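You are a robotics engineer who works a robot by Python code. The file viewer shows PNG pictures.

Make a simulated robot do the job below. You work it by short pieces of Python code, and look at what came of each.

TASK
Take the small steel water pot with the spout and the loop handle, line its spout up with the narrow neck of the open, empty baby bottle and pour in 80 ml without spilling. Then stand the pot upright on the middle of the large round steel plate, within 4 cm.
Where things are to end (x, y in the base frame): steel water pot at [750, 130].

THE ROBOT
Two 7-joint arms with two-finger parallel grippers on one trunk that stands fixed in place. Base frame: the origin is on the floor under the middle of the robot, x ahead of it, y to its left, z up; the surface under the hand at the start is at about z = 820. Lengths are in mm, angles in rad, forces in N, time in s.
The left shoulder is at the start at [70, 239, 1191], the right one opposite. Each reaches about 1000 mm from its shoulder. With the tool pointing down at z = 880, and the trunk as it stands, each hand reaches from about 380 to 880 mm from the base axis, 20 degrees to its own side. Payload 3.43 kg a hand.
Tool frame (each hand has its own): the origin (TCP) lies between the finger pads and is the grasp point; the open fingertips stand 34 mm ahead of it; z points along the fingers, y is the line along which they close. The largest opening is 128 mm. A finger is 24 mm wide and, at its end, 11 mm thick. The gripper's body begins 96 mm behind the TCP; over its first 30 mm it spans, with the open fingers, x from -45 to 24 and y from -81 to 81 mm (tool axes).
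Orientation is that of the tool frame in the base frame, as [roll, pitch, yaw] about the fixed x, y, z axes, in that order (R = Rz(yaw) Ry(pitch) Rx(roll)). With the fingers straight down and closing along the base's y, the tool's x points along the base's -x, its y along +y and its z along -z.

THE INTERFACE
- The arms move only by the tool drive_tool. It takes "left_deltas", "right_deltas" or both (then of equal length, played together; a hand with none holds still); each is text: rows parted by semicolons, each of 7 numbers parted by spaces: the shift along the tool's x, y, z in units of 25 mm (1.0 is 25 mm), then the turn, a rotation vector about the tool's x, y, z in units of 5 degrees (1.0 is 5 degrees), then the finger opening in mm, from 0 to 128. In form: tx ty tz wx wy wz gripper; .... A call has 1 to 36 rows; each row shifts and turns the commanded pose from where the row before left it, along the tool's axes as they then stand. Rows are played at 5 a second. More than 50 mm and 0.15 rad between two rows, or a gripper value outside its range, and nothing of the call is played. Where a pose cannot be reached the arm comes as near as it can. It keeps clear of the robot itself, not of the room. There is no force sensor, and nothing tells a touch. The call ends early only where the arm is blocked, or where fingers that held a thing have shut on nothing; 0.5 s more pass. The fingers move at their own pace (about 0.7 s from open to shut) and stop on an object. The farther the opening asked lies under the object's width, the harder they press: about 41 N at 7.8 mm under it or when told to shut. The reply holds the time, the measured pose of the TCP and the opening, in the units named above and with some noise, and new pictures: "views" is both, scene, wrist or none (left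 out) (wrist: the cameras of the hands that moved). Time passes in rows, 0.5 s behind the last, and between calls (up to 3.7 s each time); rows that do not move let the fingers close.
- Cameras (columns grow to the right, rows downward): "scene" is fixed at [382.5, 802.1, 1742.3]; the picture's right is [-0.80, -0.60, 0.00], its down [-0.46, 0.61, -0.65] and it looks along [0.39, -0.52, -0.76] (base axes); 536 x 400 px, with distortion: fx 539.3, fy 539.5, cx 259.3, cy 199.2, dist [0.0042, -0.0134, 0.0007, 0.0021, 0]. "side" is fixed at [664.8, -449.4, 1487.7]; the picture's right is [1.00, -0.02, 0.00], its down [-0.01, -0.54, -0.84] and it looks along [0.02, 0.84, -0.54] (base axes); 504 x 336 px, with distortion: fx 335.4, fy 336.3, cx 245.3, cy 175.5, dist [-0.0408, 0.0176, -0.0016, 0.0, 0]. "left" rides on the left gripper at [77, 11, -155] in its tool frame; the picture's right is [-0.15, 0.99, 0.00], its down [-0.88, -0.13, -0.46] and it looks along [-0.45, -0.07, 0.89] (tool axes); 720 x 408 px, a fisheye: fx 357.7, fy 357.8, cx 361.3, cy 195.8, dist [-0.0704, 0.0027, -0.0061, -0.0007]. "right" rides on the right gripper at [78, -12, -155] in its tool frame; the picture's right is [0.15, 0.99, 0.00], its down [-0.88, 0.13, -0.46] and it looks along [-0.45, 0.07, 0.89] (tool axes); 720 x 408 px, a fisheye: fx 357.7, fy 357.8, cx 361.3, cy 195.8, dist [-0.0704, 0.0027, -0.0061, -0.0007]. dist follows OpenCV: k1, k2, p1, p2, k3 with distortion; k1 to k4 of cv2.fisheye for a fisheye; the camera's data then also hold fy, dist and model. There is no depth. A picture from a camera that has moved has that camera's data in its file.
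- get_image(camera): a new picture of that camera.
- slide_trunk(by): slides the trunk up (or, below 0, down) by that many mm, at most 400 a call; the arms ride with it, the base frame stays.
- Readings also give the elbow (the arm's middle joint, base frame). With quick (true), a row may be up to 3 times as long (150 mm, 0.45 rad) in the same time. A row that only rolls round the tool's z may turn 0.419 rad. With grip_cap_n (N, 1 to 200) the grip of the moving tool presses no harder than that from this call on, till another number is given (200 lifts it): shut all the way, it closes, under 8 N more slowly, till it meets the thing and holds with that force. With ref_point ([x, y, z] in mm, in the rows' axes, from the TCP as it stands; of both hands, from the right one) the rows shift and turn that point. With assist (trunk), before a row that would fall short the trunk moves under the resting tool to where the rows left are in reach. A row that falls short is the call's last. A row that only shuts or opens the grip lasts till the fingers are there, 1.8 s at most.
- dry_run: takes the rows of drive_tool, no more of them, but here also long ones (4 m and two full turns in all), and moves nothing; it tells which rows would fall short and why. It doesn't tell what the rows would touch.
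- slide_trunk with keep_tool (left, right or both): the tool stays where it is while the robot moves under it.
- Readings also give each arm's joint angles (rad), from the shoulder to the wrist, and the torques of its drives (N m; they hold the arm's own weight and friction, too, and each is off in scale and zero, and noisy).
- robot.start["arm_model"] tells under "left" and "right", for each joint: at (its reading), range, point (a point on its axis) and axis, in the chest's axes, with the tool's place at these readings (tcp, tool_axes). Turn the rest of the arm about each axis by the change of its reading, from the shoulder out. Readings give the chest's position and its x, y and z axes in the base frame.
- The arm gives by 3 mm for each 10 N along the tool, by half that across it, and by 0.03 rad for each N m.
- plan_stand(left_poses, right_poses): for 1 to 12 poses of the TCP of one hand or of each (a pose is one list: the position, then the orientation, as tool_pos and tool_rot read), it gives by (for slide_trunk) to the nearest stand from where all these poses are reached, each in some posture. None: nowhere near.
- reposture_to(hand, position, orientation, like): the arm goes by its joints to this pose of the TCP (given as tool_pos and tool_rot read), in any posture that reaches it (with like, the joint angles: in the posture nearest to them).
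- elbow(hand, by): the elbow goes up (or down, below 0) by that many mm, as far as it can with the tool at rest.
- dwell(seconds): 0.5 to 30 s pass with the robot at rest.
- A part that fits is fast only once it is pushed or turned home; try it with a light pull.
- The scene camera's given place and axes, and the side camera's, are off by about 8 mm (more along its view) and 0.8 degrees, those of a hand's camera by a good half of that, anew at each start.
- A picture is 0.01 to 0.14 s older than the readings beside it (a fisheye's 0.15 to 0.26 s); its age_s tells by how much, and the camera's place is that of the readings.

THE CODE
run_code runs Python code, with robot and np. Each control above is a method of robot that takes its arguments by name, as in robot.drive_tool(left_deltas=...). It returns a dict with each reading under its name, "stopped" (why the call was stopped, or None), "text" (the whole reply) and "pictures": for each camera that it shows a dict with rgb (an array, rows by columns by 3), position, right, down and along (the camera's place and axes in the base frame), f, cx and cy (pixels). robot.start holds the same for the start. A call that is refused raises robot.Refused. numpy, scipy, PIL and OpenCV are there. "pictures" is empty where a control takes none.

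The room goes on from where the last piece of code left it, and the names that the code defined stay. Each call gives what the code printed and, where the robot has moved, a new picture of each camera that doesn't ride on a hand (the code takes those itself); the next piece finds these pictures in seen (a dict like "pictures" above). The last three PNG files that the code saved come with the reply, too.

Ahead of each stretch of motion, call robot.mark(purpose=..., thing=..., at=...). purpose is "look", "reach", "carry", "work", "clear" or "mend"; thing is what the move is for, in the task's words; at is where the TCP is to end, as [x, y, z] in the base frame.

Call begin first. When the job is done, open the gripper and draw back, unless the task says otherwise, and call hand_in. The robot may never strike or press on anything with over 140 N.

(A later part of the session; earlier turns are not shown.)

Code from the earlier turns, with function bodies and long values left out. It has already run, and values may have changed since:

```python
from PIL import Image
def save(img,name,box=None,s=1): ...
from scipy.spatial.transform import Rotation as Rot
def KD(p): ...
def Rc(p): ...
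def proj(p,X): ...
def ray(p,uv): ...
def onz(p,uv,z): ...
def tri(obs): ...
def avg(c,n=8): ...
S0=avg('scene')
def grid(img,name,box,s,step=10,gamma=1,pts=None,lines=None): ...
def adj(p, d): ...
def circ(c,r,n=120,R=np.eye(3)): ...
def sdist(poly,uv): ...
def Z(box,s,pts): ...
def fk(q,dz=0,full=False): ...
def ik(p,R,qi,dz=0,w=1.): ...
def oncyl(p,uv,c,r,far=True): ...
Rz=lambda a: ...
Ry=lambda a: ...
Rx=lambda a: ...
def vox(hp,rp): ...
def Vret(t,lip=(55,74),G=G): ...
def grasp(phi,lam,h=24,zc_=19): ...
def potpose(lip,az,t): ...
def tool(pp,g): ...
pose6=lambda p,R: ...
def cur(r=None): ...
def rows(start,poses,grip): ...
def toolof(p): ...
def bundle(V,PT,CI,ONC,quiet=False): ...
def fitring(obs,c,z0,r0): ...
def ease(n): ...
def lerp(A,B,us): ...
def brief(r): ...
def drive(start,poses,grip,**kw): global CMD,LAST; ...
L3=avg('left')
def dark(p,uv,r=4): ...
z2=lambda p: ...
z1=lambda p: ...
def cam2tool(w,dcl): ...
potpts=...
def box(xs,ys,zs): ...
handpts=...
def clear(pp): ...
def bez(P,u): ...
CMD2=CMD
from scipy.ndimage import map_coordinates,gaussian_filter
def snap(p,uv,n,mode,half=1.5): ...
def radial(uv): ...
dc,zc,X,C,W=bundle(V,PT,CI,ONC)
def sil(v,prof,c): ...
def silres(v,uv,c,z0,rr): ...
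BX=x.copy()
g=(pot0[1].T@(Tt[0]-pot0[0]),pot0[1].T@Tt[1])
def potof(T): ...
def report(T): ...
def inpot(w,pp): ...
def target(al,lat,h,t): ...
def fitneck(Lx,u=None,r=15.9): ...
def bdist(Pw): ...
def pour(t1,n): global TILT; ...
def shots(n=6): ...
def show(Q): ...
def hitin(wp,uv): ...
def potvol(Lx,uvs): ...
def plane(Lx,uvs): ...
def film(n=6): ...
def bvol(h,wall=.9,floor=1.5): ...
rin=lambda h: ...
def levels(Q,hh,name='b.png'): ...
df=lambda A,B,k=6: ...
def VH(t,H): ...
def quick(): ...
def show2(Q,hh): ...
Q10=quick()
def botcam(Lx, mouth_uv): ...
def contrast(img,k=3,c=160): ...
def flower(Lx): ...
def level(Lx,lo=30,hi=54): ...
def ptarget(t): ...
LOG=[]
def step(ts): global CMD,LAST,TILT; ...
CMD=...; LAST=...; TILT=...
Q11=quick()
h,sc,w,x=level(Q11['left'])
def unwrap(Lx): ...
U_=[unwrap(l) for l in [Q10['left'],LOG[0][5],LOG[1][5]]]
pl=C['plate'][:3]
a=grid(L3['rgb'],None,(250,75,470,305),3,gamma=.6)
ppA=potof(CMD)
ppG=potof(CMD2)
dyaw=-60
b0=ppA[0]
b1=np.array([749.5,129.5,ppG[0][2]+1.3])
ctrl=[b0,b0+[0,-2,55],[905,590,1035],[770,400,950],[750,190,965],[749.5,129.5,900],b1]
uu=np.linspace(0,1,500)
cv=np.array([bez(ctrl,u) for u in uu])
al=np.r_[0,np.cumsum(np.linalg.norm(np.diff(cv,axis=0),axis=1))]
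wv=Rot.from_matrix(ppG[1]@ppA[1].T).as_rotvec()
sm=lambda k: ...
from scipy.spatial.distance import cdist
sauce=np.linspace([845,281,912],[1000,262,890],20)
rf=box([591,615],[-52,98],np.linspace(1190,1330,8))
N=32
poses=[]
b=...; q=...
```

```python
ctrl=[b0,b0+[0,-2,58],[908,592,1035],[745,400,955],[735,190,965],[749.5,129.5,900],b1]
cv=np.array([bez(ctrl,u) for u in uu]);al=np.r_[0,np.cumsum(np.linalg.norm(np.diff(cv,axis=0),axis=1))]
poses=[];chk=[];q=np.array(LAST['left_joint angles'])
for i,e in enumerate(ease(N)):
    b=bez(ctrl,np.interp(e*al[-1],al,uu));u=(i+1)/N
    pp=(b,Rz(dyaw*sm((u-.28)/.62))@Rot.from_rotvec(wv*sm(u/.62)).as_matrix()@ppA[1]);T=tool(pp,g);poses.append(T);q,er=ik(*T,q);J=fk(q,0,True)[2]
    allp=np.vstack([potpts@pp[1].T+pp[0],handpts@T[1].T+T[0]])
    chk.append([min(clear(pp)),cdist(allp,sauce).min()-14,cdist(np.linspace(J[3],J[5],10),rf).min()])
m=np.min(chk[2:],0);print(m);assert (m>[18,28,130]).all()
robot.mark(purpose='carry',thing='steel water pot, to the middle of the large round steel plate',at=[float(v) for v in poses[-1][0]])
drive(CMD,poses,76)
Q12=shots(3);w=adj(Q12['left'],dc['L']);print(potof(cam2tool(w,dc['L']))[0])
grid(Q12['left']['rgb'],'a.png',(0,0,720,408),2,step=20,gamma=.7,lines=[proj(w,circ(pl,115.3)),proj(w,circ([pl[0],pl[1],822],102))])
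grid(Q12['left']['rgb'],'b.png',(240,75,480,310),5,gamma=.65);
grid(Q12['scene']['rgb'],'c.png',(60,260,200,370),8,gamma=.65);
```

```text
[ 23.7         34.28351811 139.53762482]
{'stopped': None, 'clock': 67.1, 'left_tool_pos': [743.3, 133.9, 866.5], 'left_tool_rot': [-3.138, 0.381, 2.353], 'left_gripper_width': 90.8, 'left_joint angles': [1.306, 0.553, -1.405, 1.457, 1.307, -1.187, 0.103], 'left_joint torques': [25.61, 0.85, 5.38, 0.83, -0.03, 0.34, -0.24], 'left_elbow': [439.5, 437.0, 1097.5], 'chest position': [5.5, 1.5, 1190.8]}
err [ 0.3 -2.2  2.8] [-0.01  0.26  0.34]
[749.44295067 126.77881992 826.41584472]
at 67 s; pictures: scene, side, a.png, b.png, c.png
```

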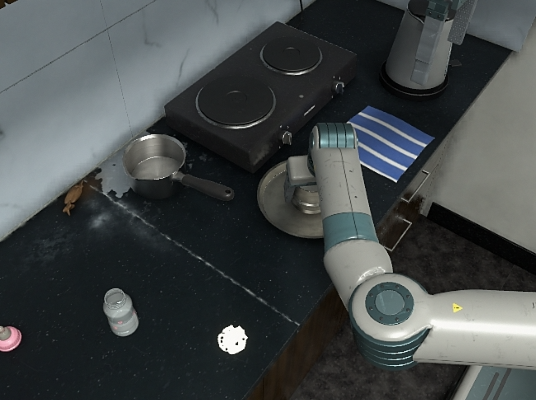

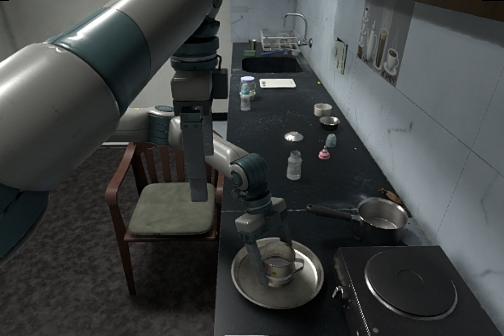

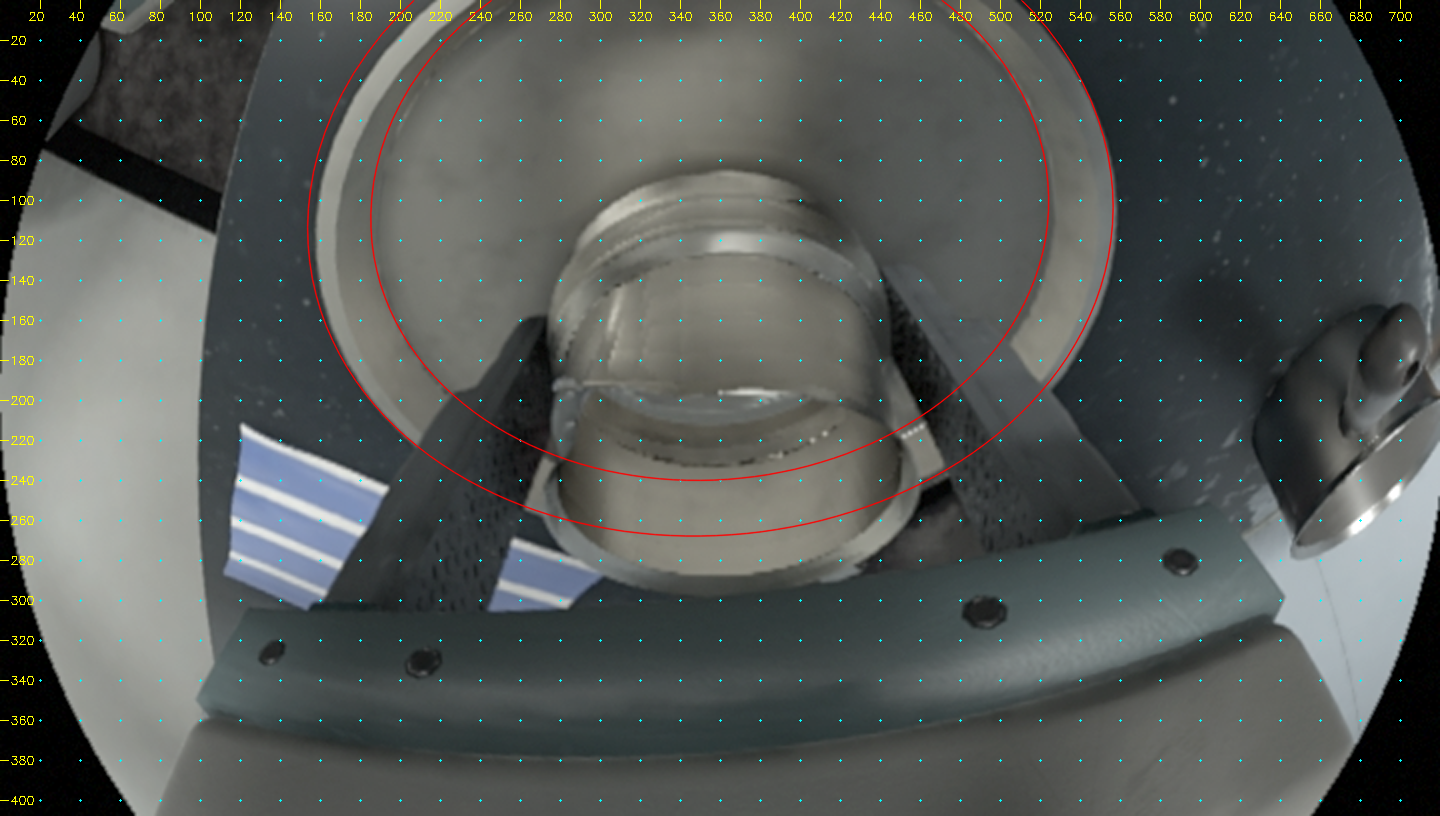

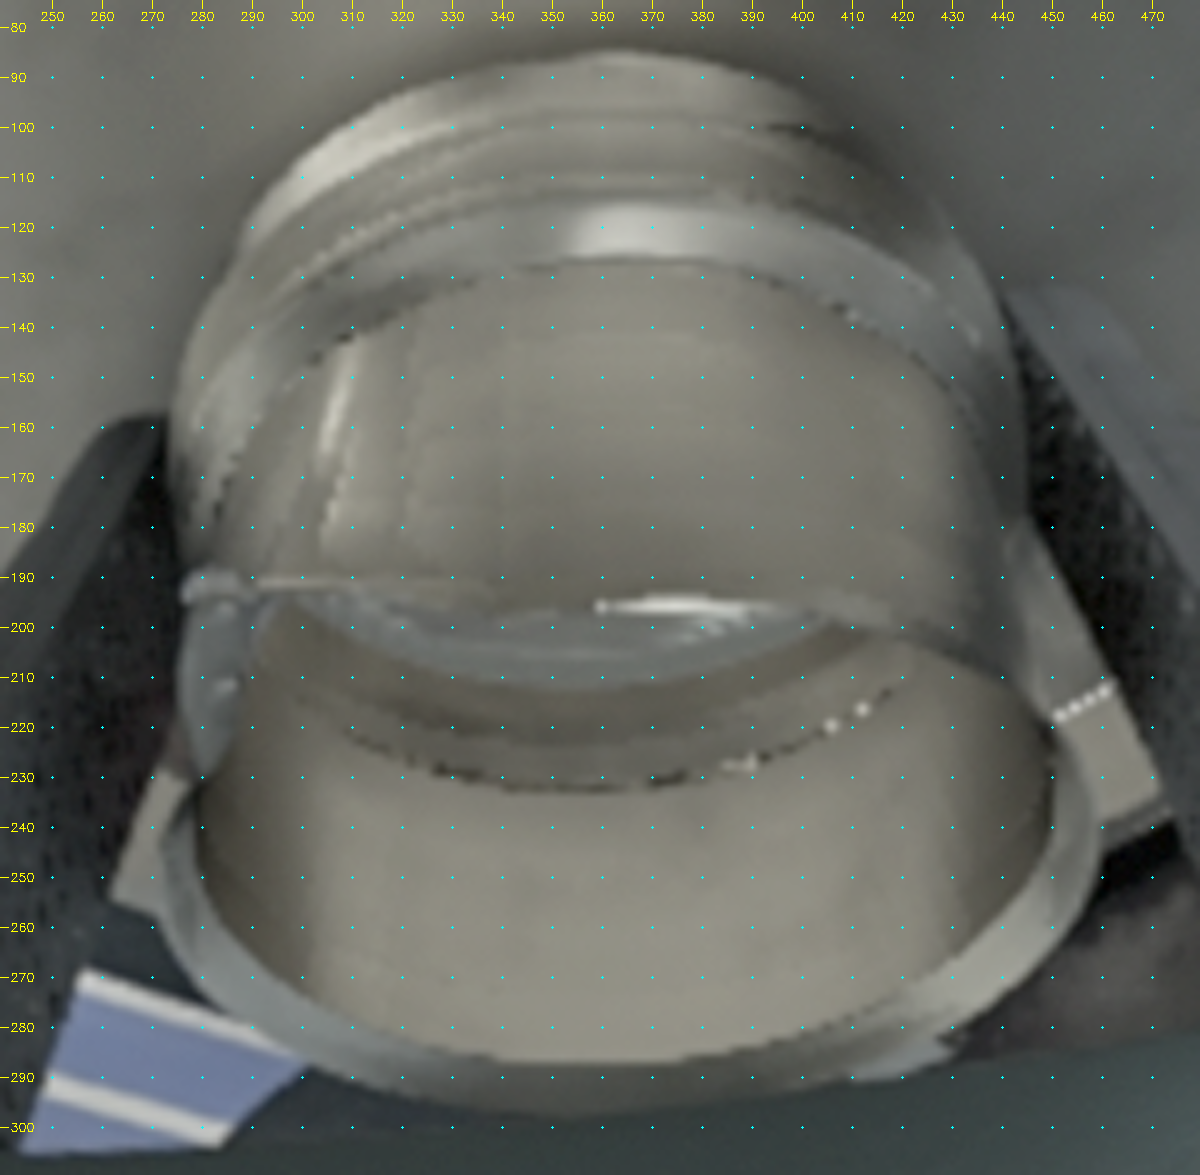

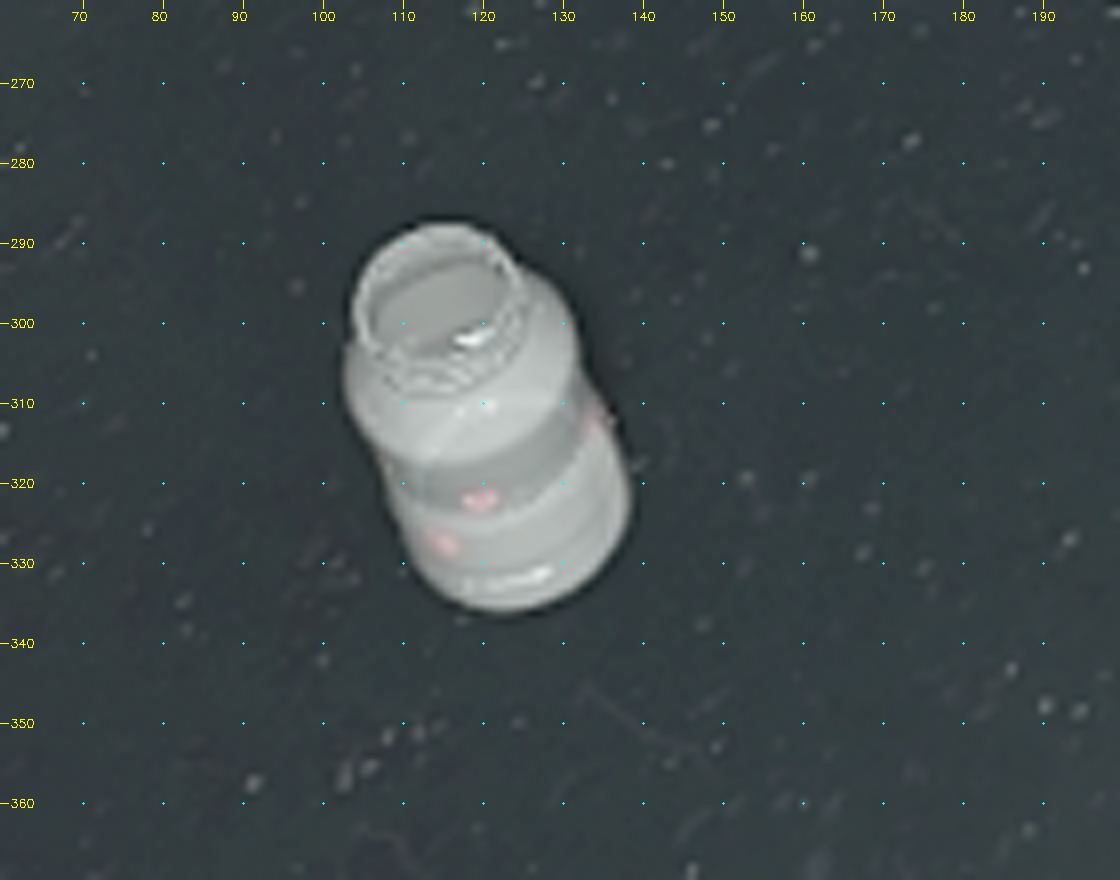

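```python
Q13=shots(5)
def edge(Lx,us,v0,v1):
    im=gaussian_filter(Lx['rgb'].astype(float),(.4,2,0));b=im[...,2]-im[...,0];o=[]
    for u in us:
        vs=np.arange(v0,v1,.1);f=map_coordinates(b,[vs,vs*0+u],order=3);o.append((u,round(float(vs[np.gradient(f).argmin()]),1)))
    return o
potvol(L3,edge(L3,[335,345,355,365,375],218,232))
potvol(Q12['left'],edge(Q12['left'],[335,345,355,365,375],203,218))
potvol(Q13['left'],edge(Q13['left'],[335,345,355,365,375],203,218))
grid(Q13['left']['rgb'],'a.png',(270,170,450,250),8,gamma=.8)
a=grid(Q13['scene']['rgb'],None,(96,280,146,345),12);b=grid(df(Q13['scene'],S0,4),None,(96,280,146,345),12,lines=[proj(W['S'],circ([BX[0],BX[1],BX[2]+h],rin(h))) for h in [40,45.5]])
Image.fromarray(np.hstack([a,b])).save('b.png')
grid(df(Q13['scene'],S0,5),'c.png',(0,150,400,400),3,step=50);
```

```text
cam above lip 80.0
(335, 224.4) ([29.0, -4.0, 73.0], 'head', np.float64(-0.3), 'V', 376) ([-26.0, 35.0, 23.0], 'head', np.float64(-50.4), 'V', 133)
(345, 226.2) ([25.0, -7.0, 73.0], 'head', np.float64(-0.3), 'V', 376) ([-31.0, 31.0, 24.0], 'head', np.float64(-50.0), 'V', 136)
(355, 227.2) ([22.0, -9.0, 73.0], 'head', np.float64(-0.3), 'V', 376) ([-35.0, 26.0, 24.0], 'head', np.float64(-49.5), 'V', 138)
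(365, 226.0) ([21.0, -13.0, 73.0], 'head', np.float64(-0.3), 'V', 376) ([-38.0, 21.0, 24.0], 'head', np.float64(-50.1), 'V', 134)
(375, 225.2) ([19.0, -16.0, 73.0], 'head', np.float64(-0.3), 'V', 376) ([-41.0, 16.0, 24.0], 'head', np.float64(-49.7), 'V', 136)
cam above lip 80.2
(335, 209.6) ([36.0, -10.0, 73.0], 'head', np.float64(-0.3), 'V', 376) ([-26.0, 35.0, 11.0], 'head', np.float64(-62.6), 'V', 59)
(345, 212.1) ([32.0, -12.0, 73.0], 'head', np.float64(-0.3), 'V', 376) ([-31.0, 31.0, 12.0], 'head', np.float64(-61.6), 'V', 65)
(355, 211.4) ([30.0, -15.0, 73.0], 'head', np.float64(-0.3), 'V', 376) ([-36.0, 26.0, 11.0], 'head', np.float64(-62.5), 'V', 60)
(365, 211.5) ([28.0, -18.0, 73.0], 'head', np.float64(-0.3), 'V', 376) ([-39.0, 21.0, 12.0], 'head', np.float64(-61.9), 'V', 64)
(375, 209.5) ([27.0, -21.0, 73.0], 'head', np.float64(-0.3), 'V', 376) ([-42.0, 15.0, 11.0], 'head', np.float64(-62.4), 'V', 61)
cam above lip 80.2
(335, 209.6) ([36.0, -10.0, 73.0], 'head', np.float64(-0.3), 'V', 376) ([-26.0, 35.0, 11.0], 'head', np.float64(-62.6), 'V', 59)
(345, 211.2) ([33.0, -12.0, 73.0], 'head', np.float64(-0.3), 'V', 376) ([-31.0, 31.0, 12.0], 'head', np.float64(-62.4), 'V', 61)
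(355, 211.7) ([30.0, -15.0, 73.0], 'head', np.float64(-0.3), 'V', 376) ([-35.0, 26.0, 12.0], 'head', np.float64(-62.2), 'V', 61)
(365, 211.5) ([28.0, -18.0, 73.0], 'head', np.float64(-0.3), 'V', 376) ([-39.0, 21.0, 12.0], 'head', np.float64(-61.9), 'V', 64)
(375, 209.9) ([27.0, -21.0, 73.0], 'head', np.float64(-0.3), 'V', 376) ([-42.0, 15.0, 12.0], 'head', np.float64(-62.1), 'V', 62)
at 67 s; pictures: a.png, b.png, c.png
```

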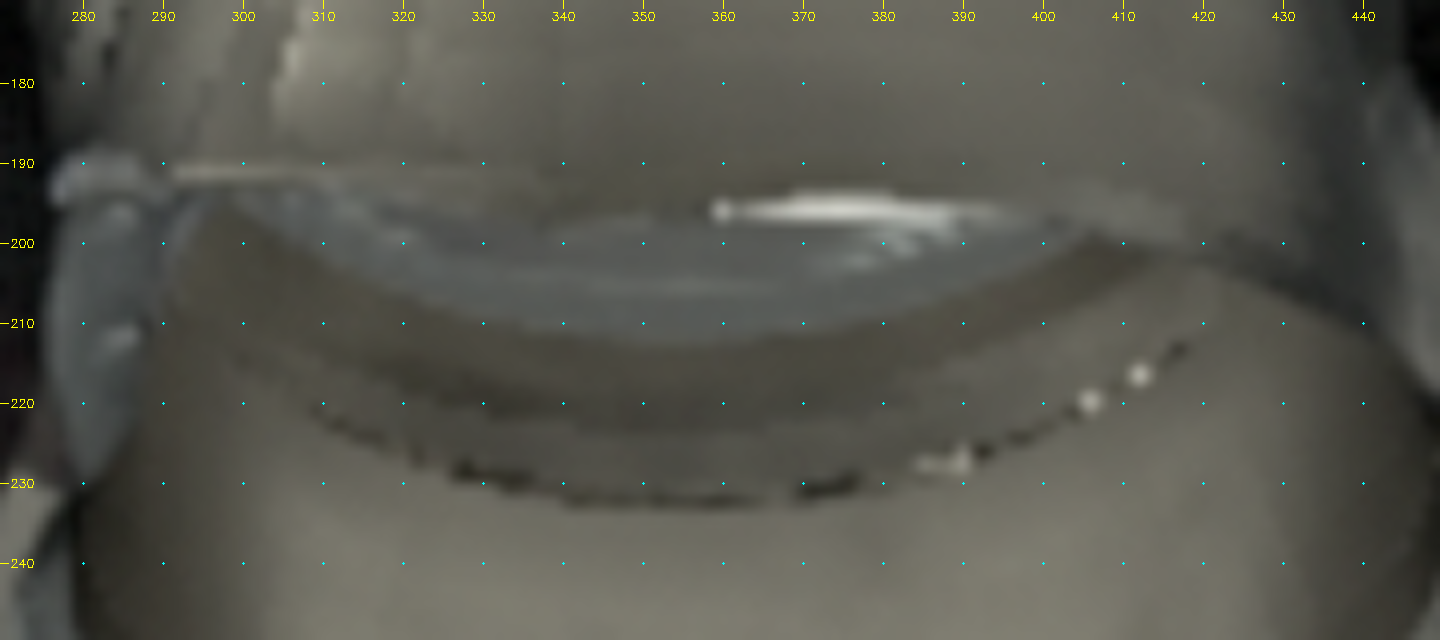

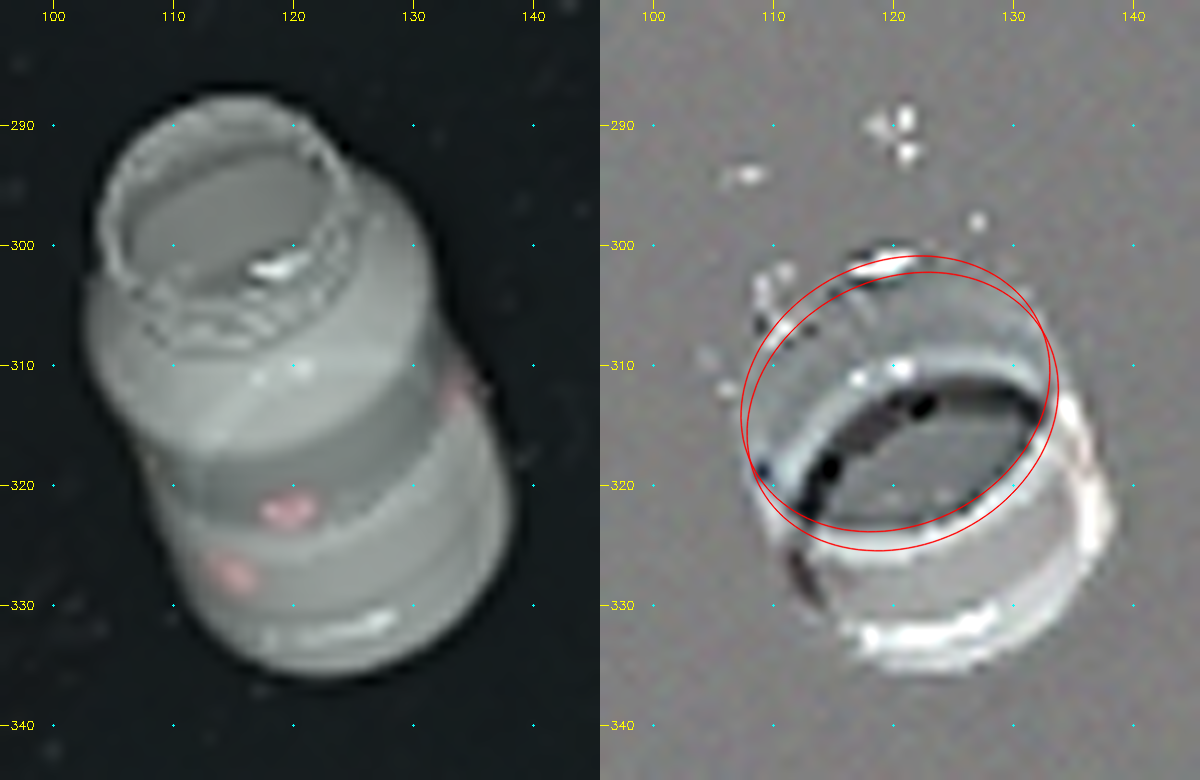

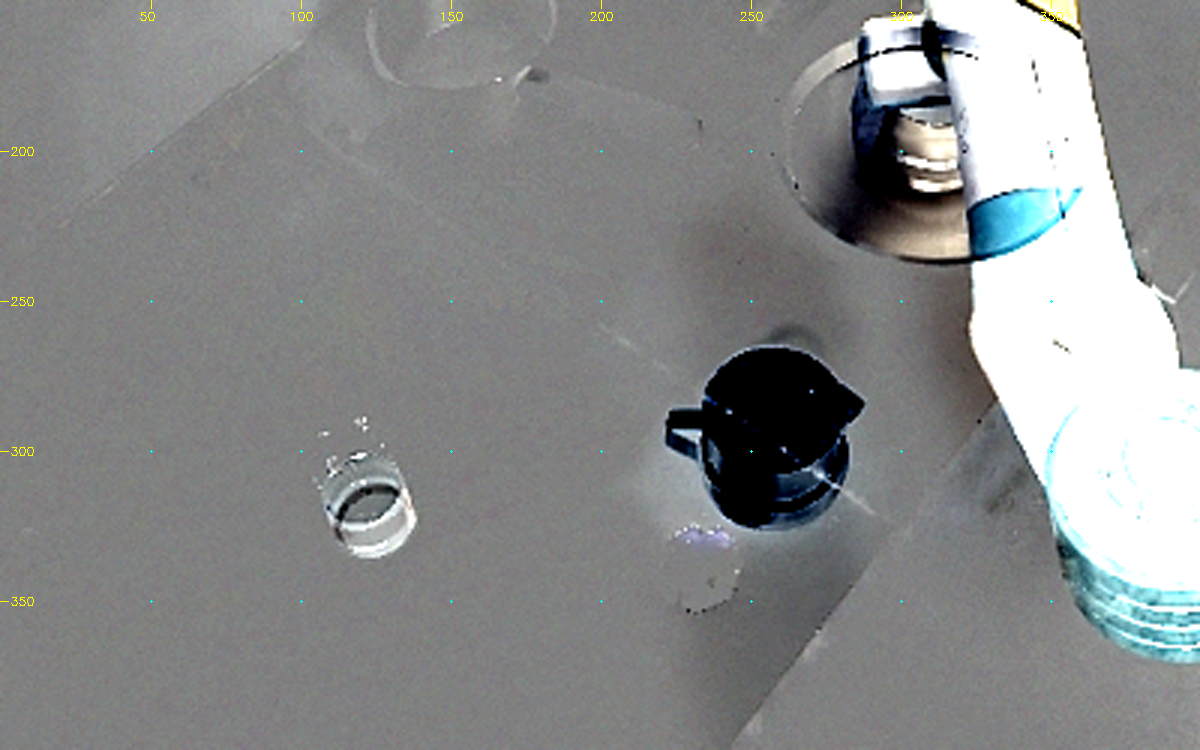

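```python
p0,R0_=CMD
c2=[p0,p0-70*R0_[:,2],p0-125*R0_[:,2],p0-160*R0_[:,2]+[-10,45,0]]
poses=[CMD,CMD]+[(bez(c2,e),R0_) for e in ease(10)]
robot.mark(purpose='clear',thing='steel water pot',at=[float(v) for v in poses[-1][0]])
drive(CMD,poses,[118]*12)
Q14=shots(3);w=adj(Q14['left'],dc['L'])
ring=circ([749.5,127,898.5],41.8)
grid(Q14['left']['rgb'],'a.png',(120,0,600,300),3,step=20,gamma=.7,lines=[proj(w,ring)])
grid(Q14['side']['rgb'],'b.png',(215,130,345,320),6,step=20,gamma=.7,lines=[proj(W['D'],ring),proj(W['D'],circ(pl,115.3))]);
```

```text
{'stopped': None, 'clock': 70.2, 'left_tool_pos': [691.5, 222.2, 1012.1], 'left_tool_rot': [-3.136, 0.381, 2.353], 'left_gripper_width': 117.9, 'left_joint angles': [1.503, 0.791, -1.337, 1.696, 1.504, -1.379, 0.106], 'left_joint torques': [26.07, 1.52, 8.02, -0.44, 0.15, 0.46, -0.3], 'left_elbow': [394.0, 522.3, 1172.8], 'chest position': [4.6, 1.4, 1187.1]}
err [ 0.4 -1.7  0.1] [-0.09  0.33  0.3 ]
at 70 s; pictures: scene, side, a.png, b.png
```

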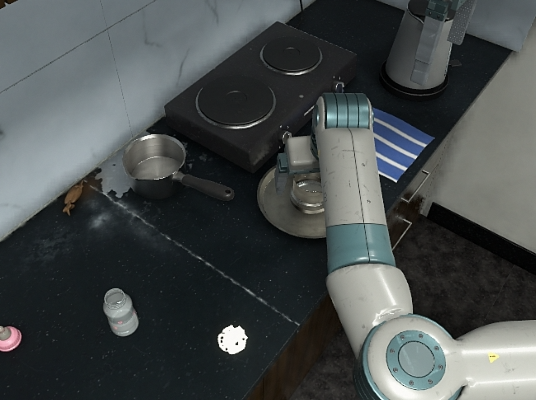

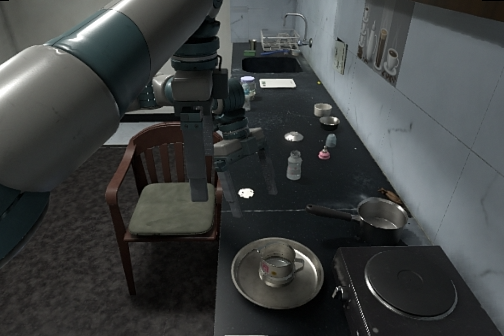

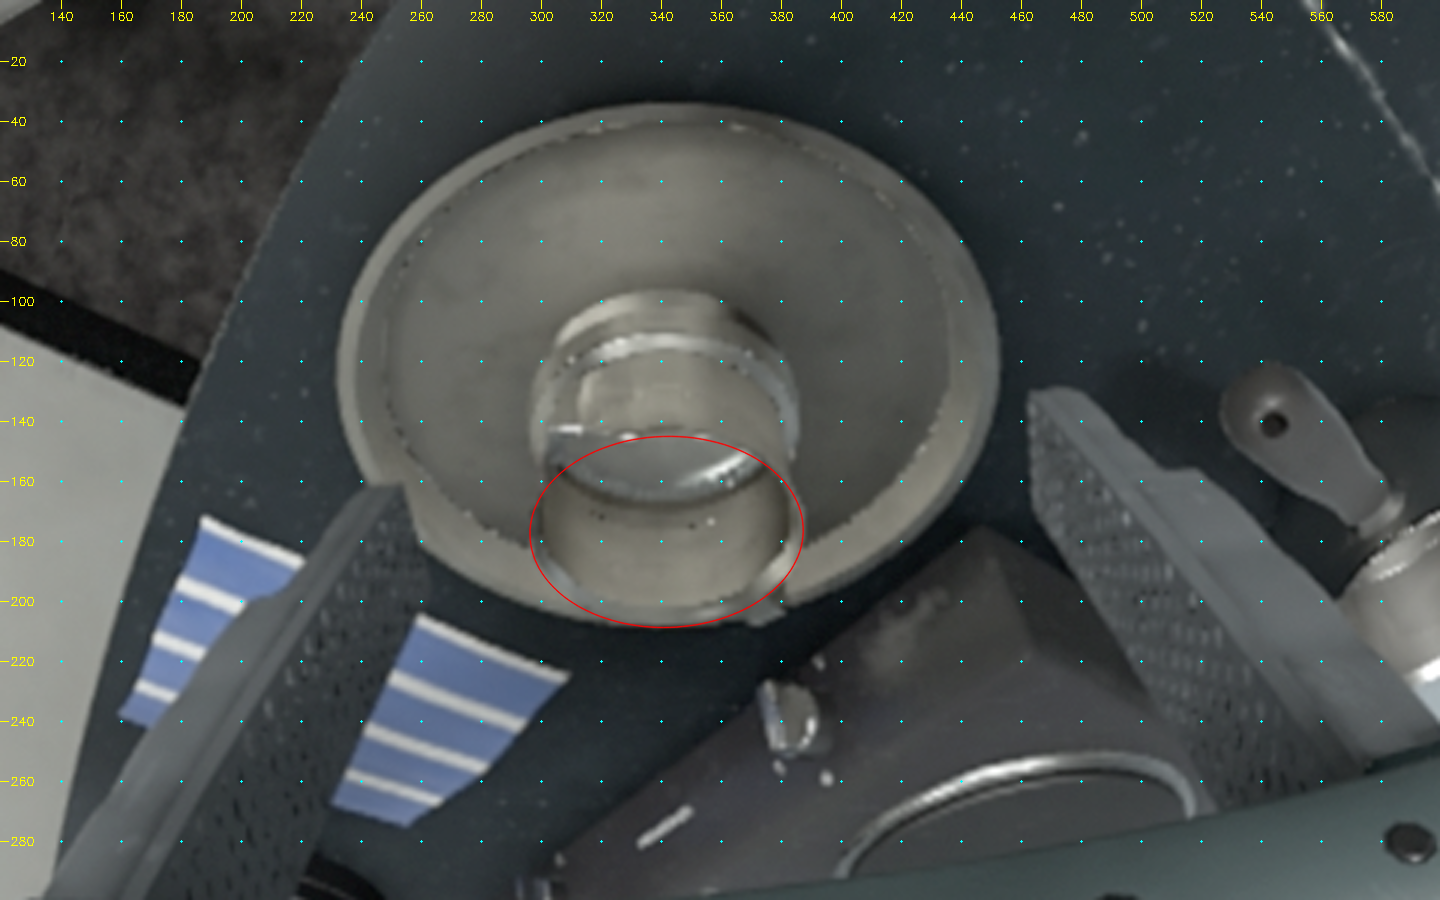

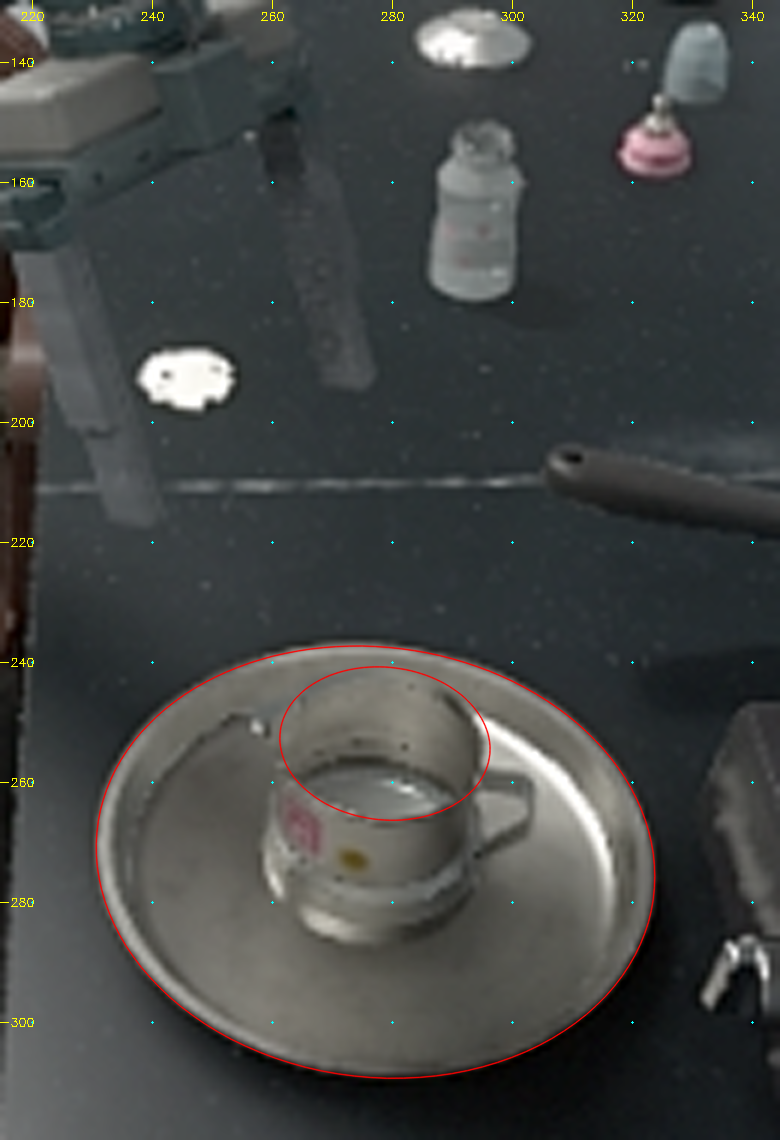

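Request:
hand_in()

```text
Handed in.
```

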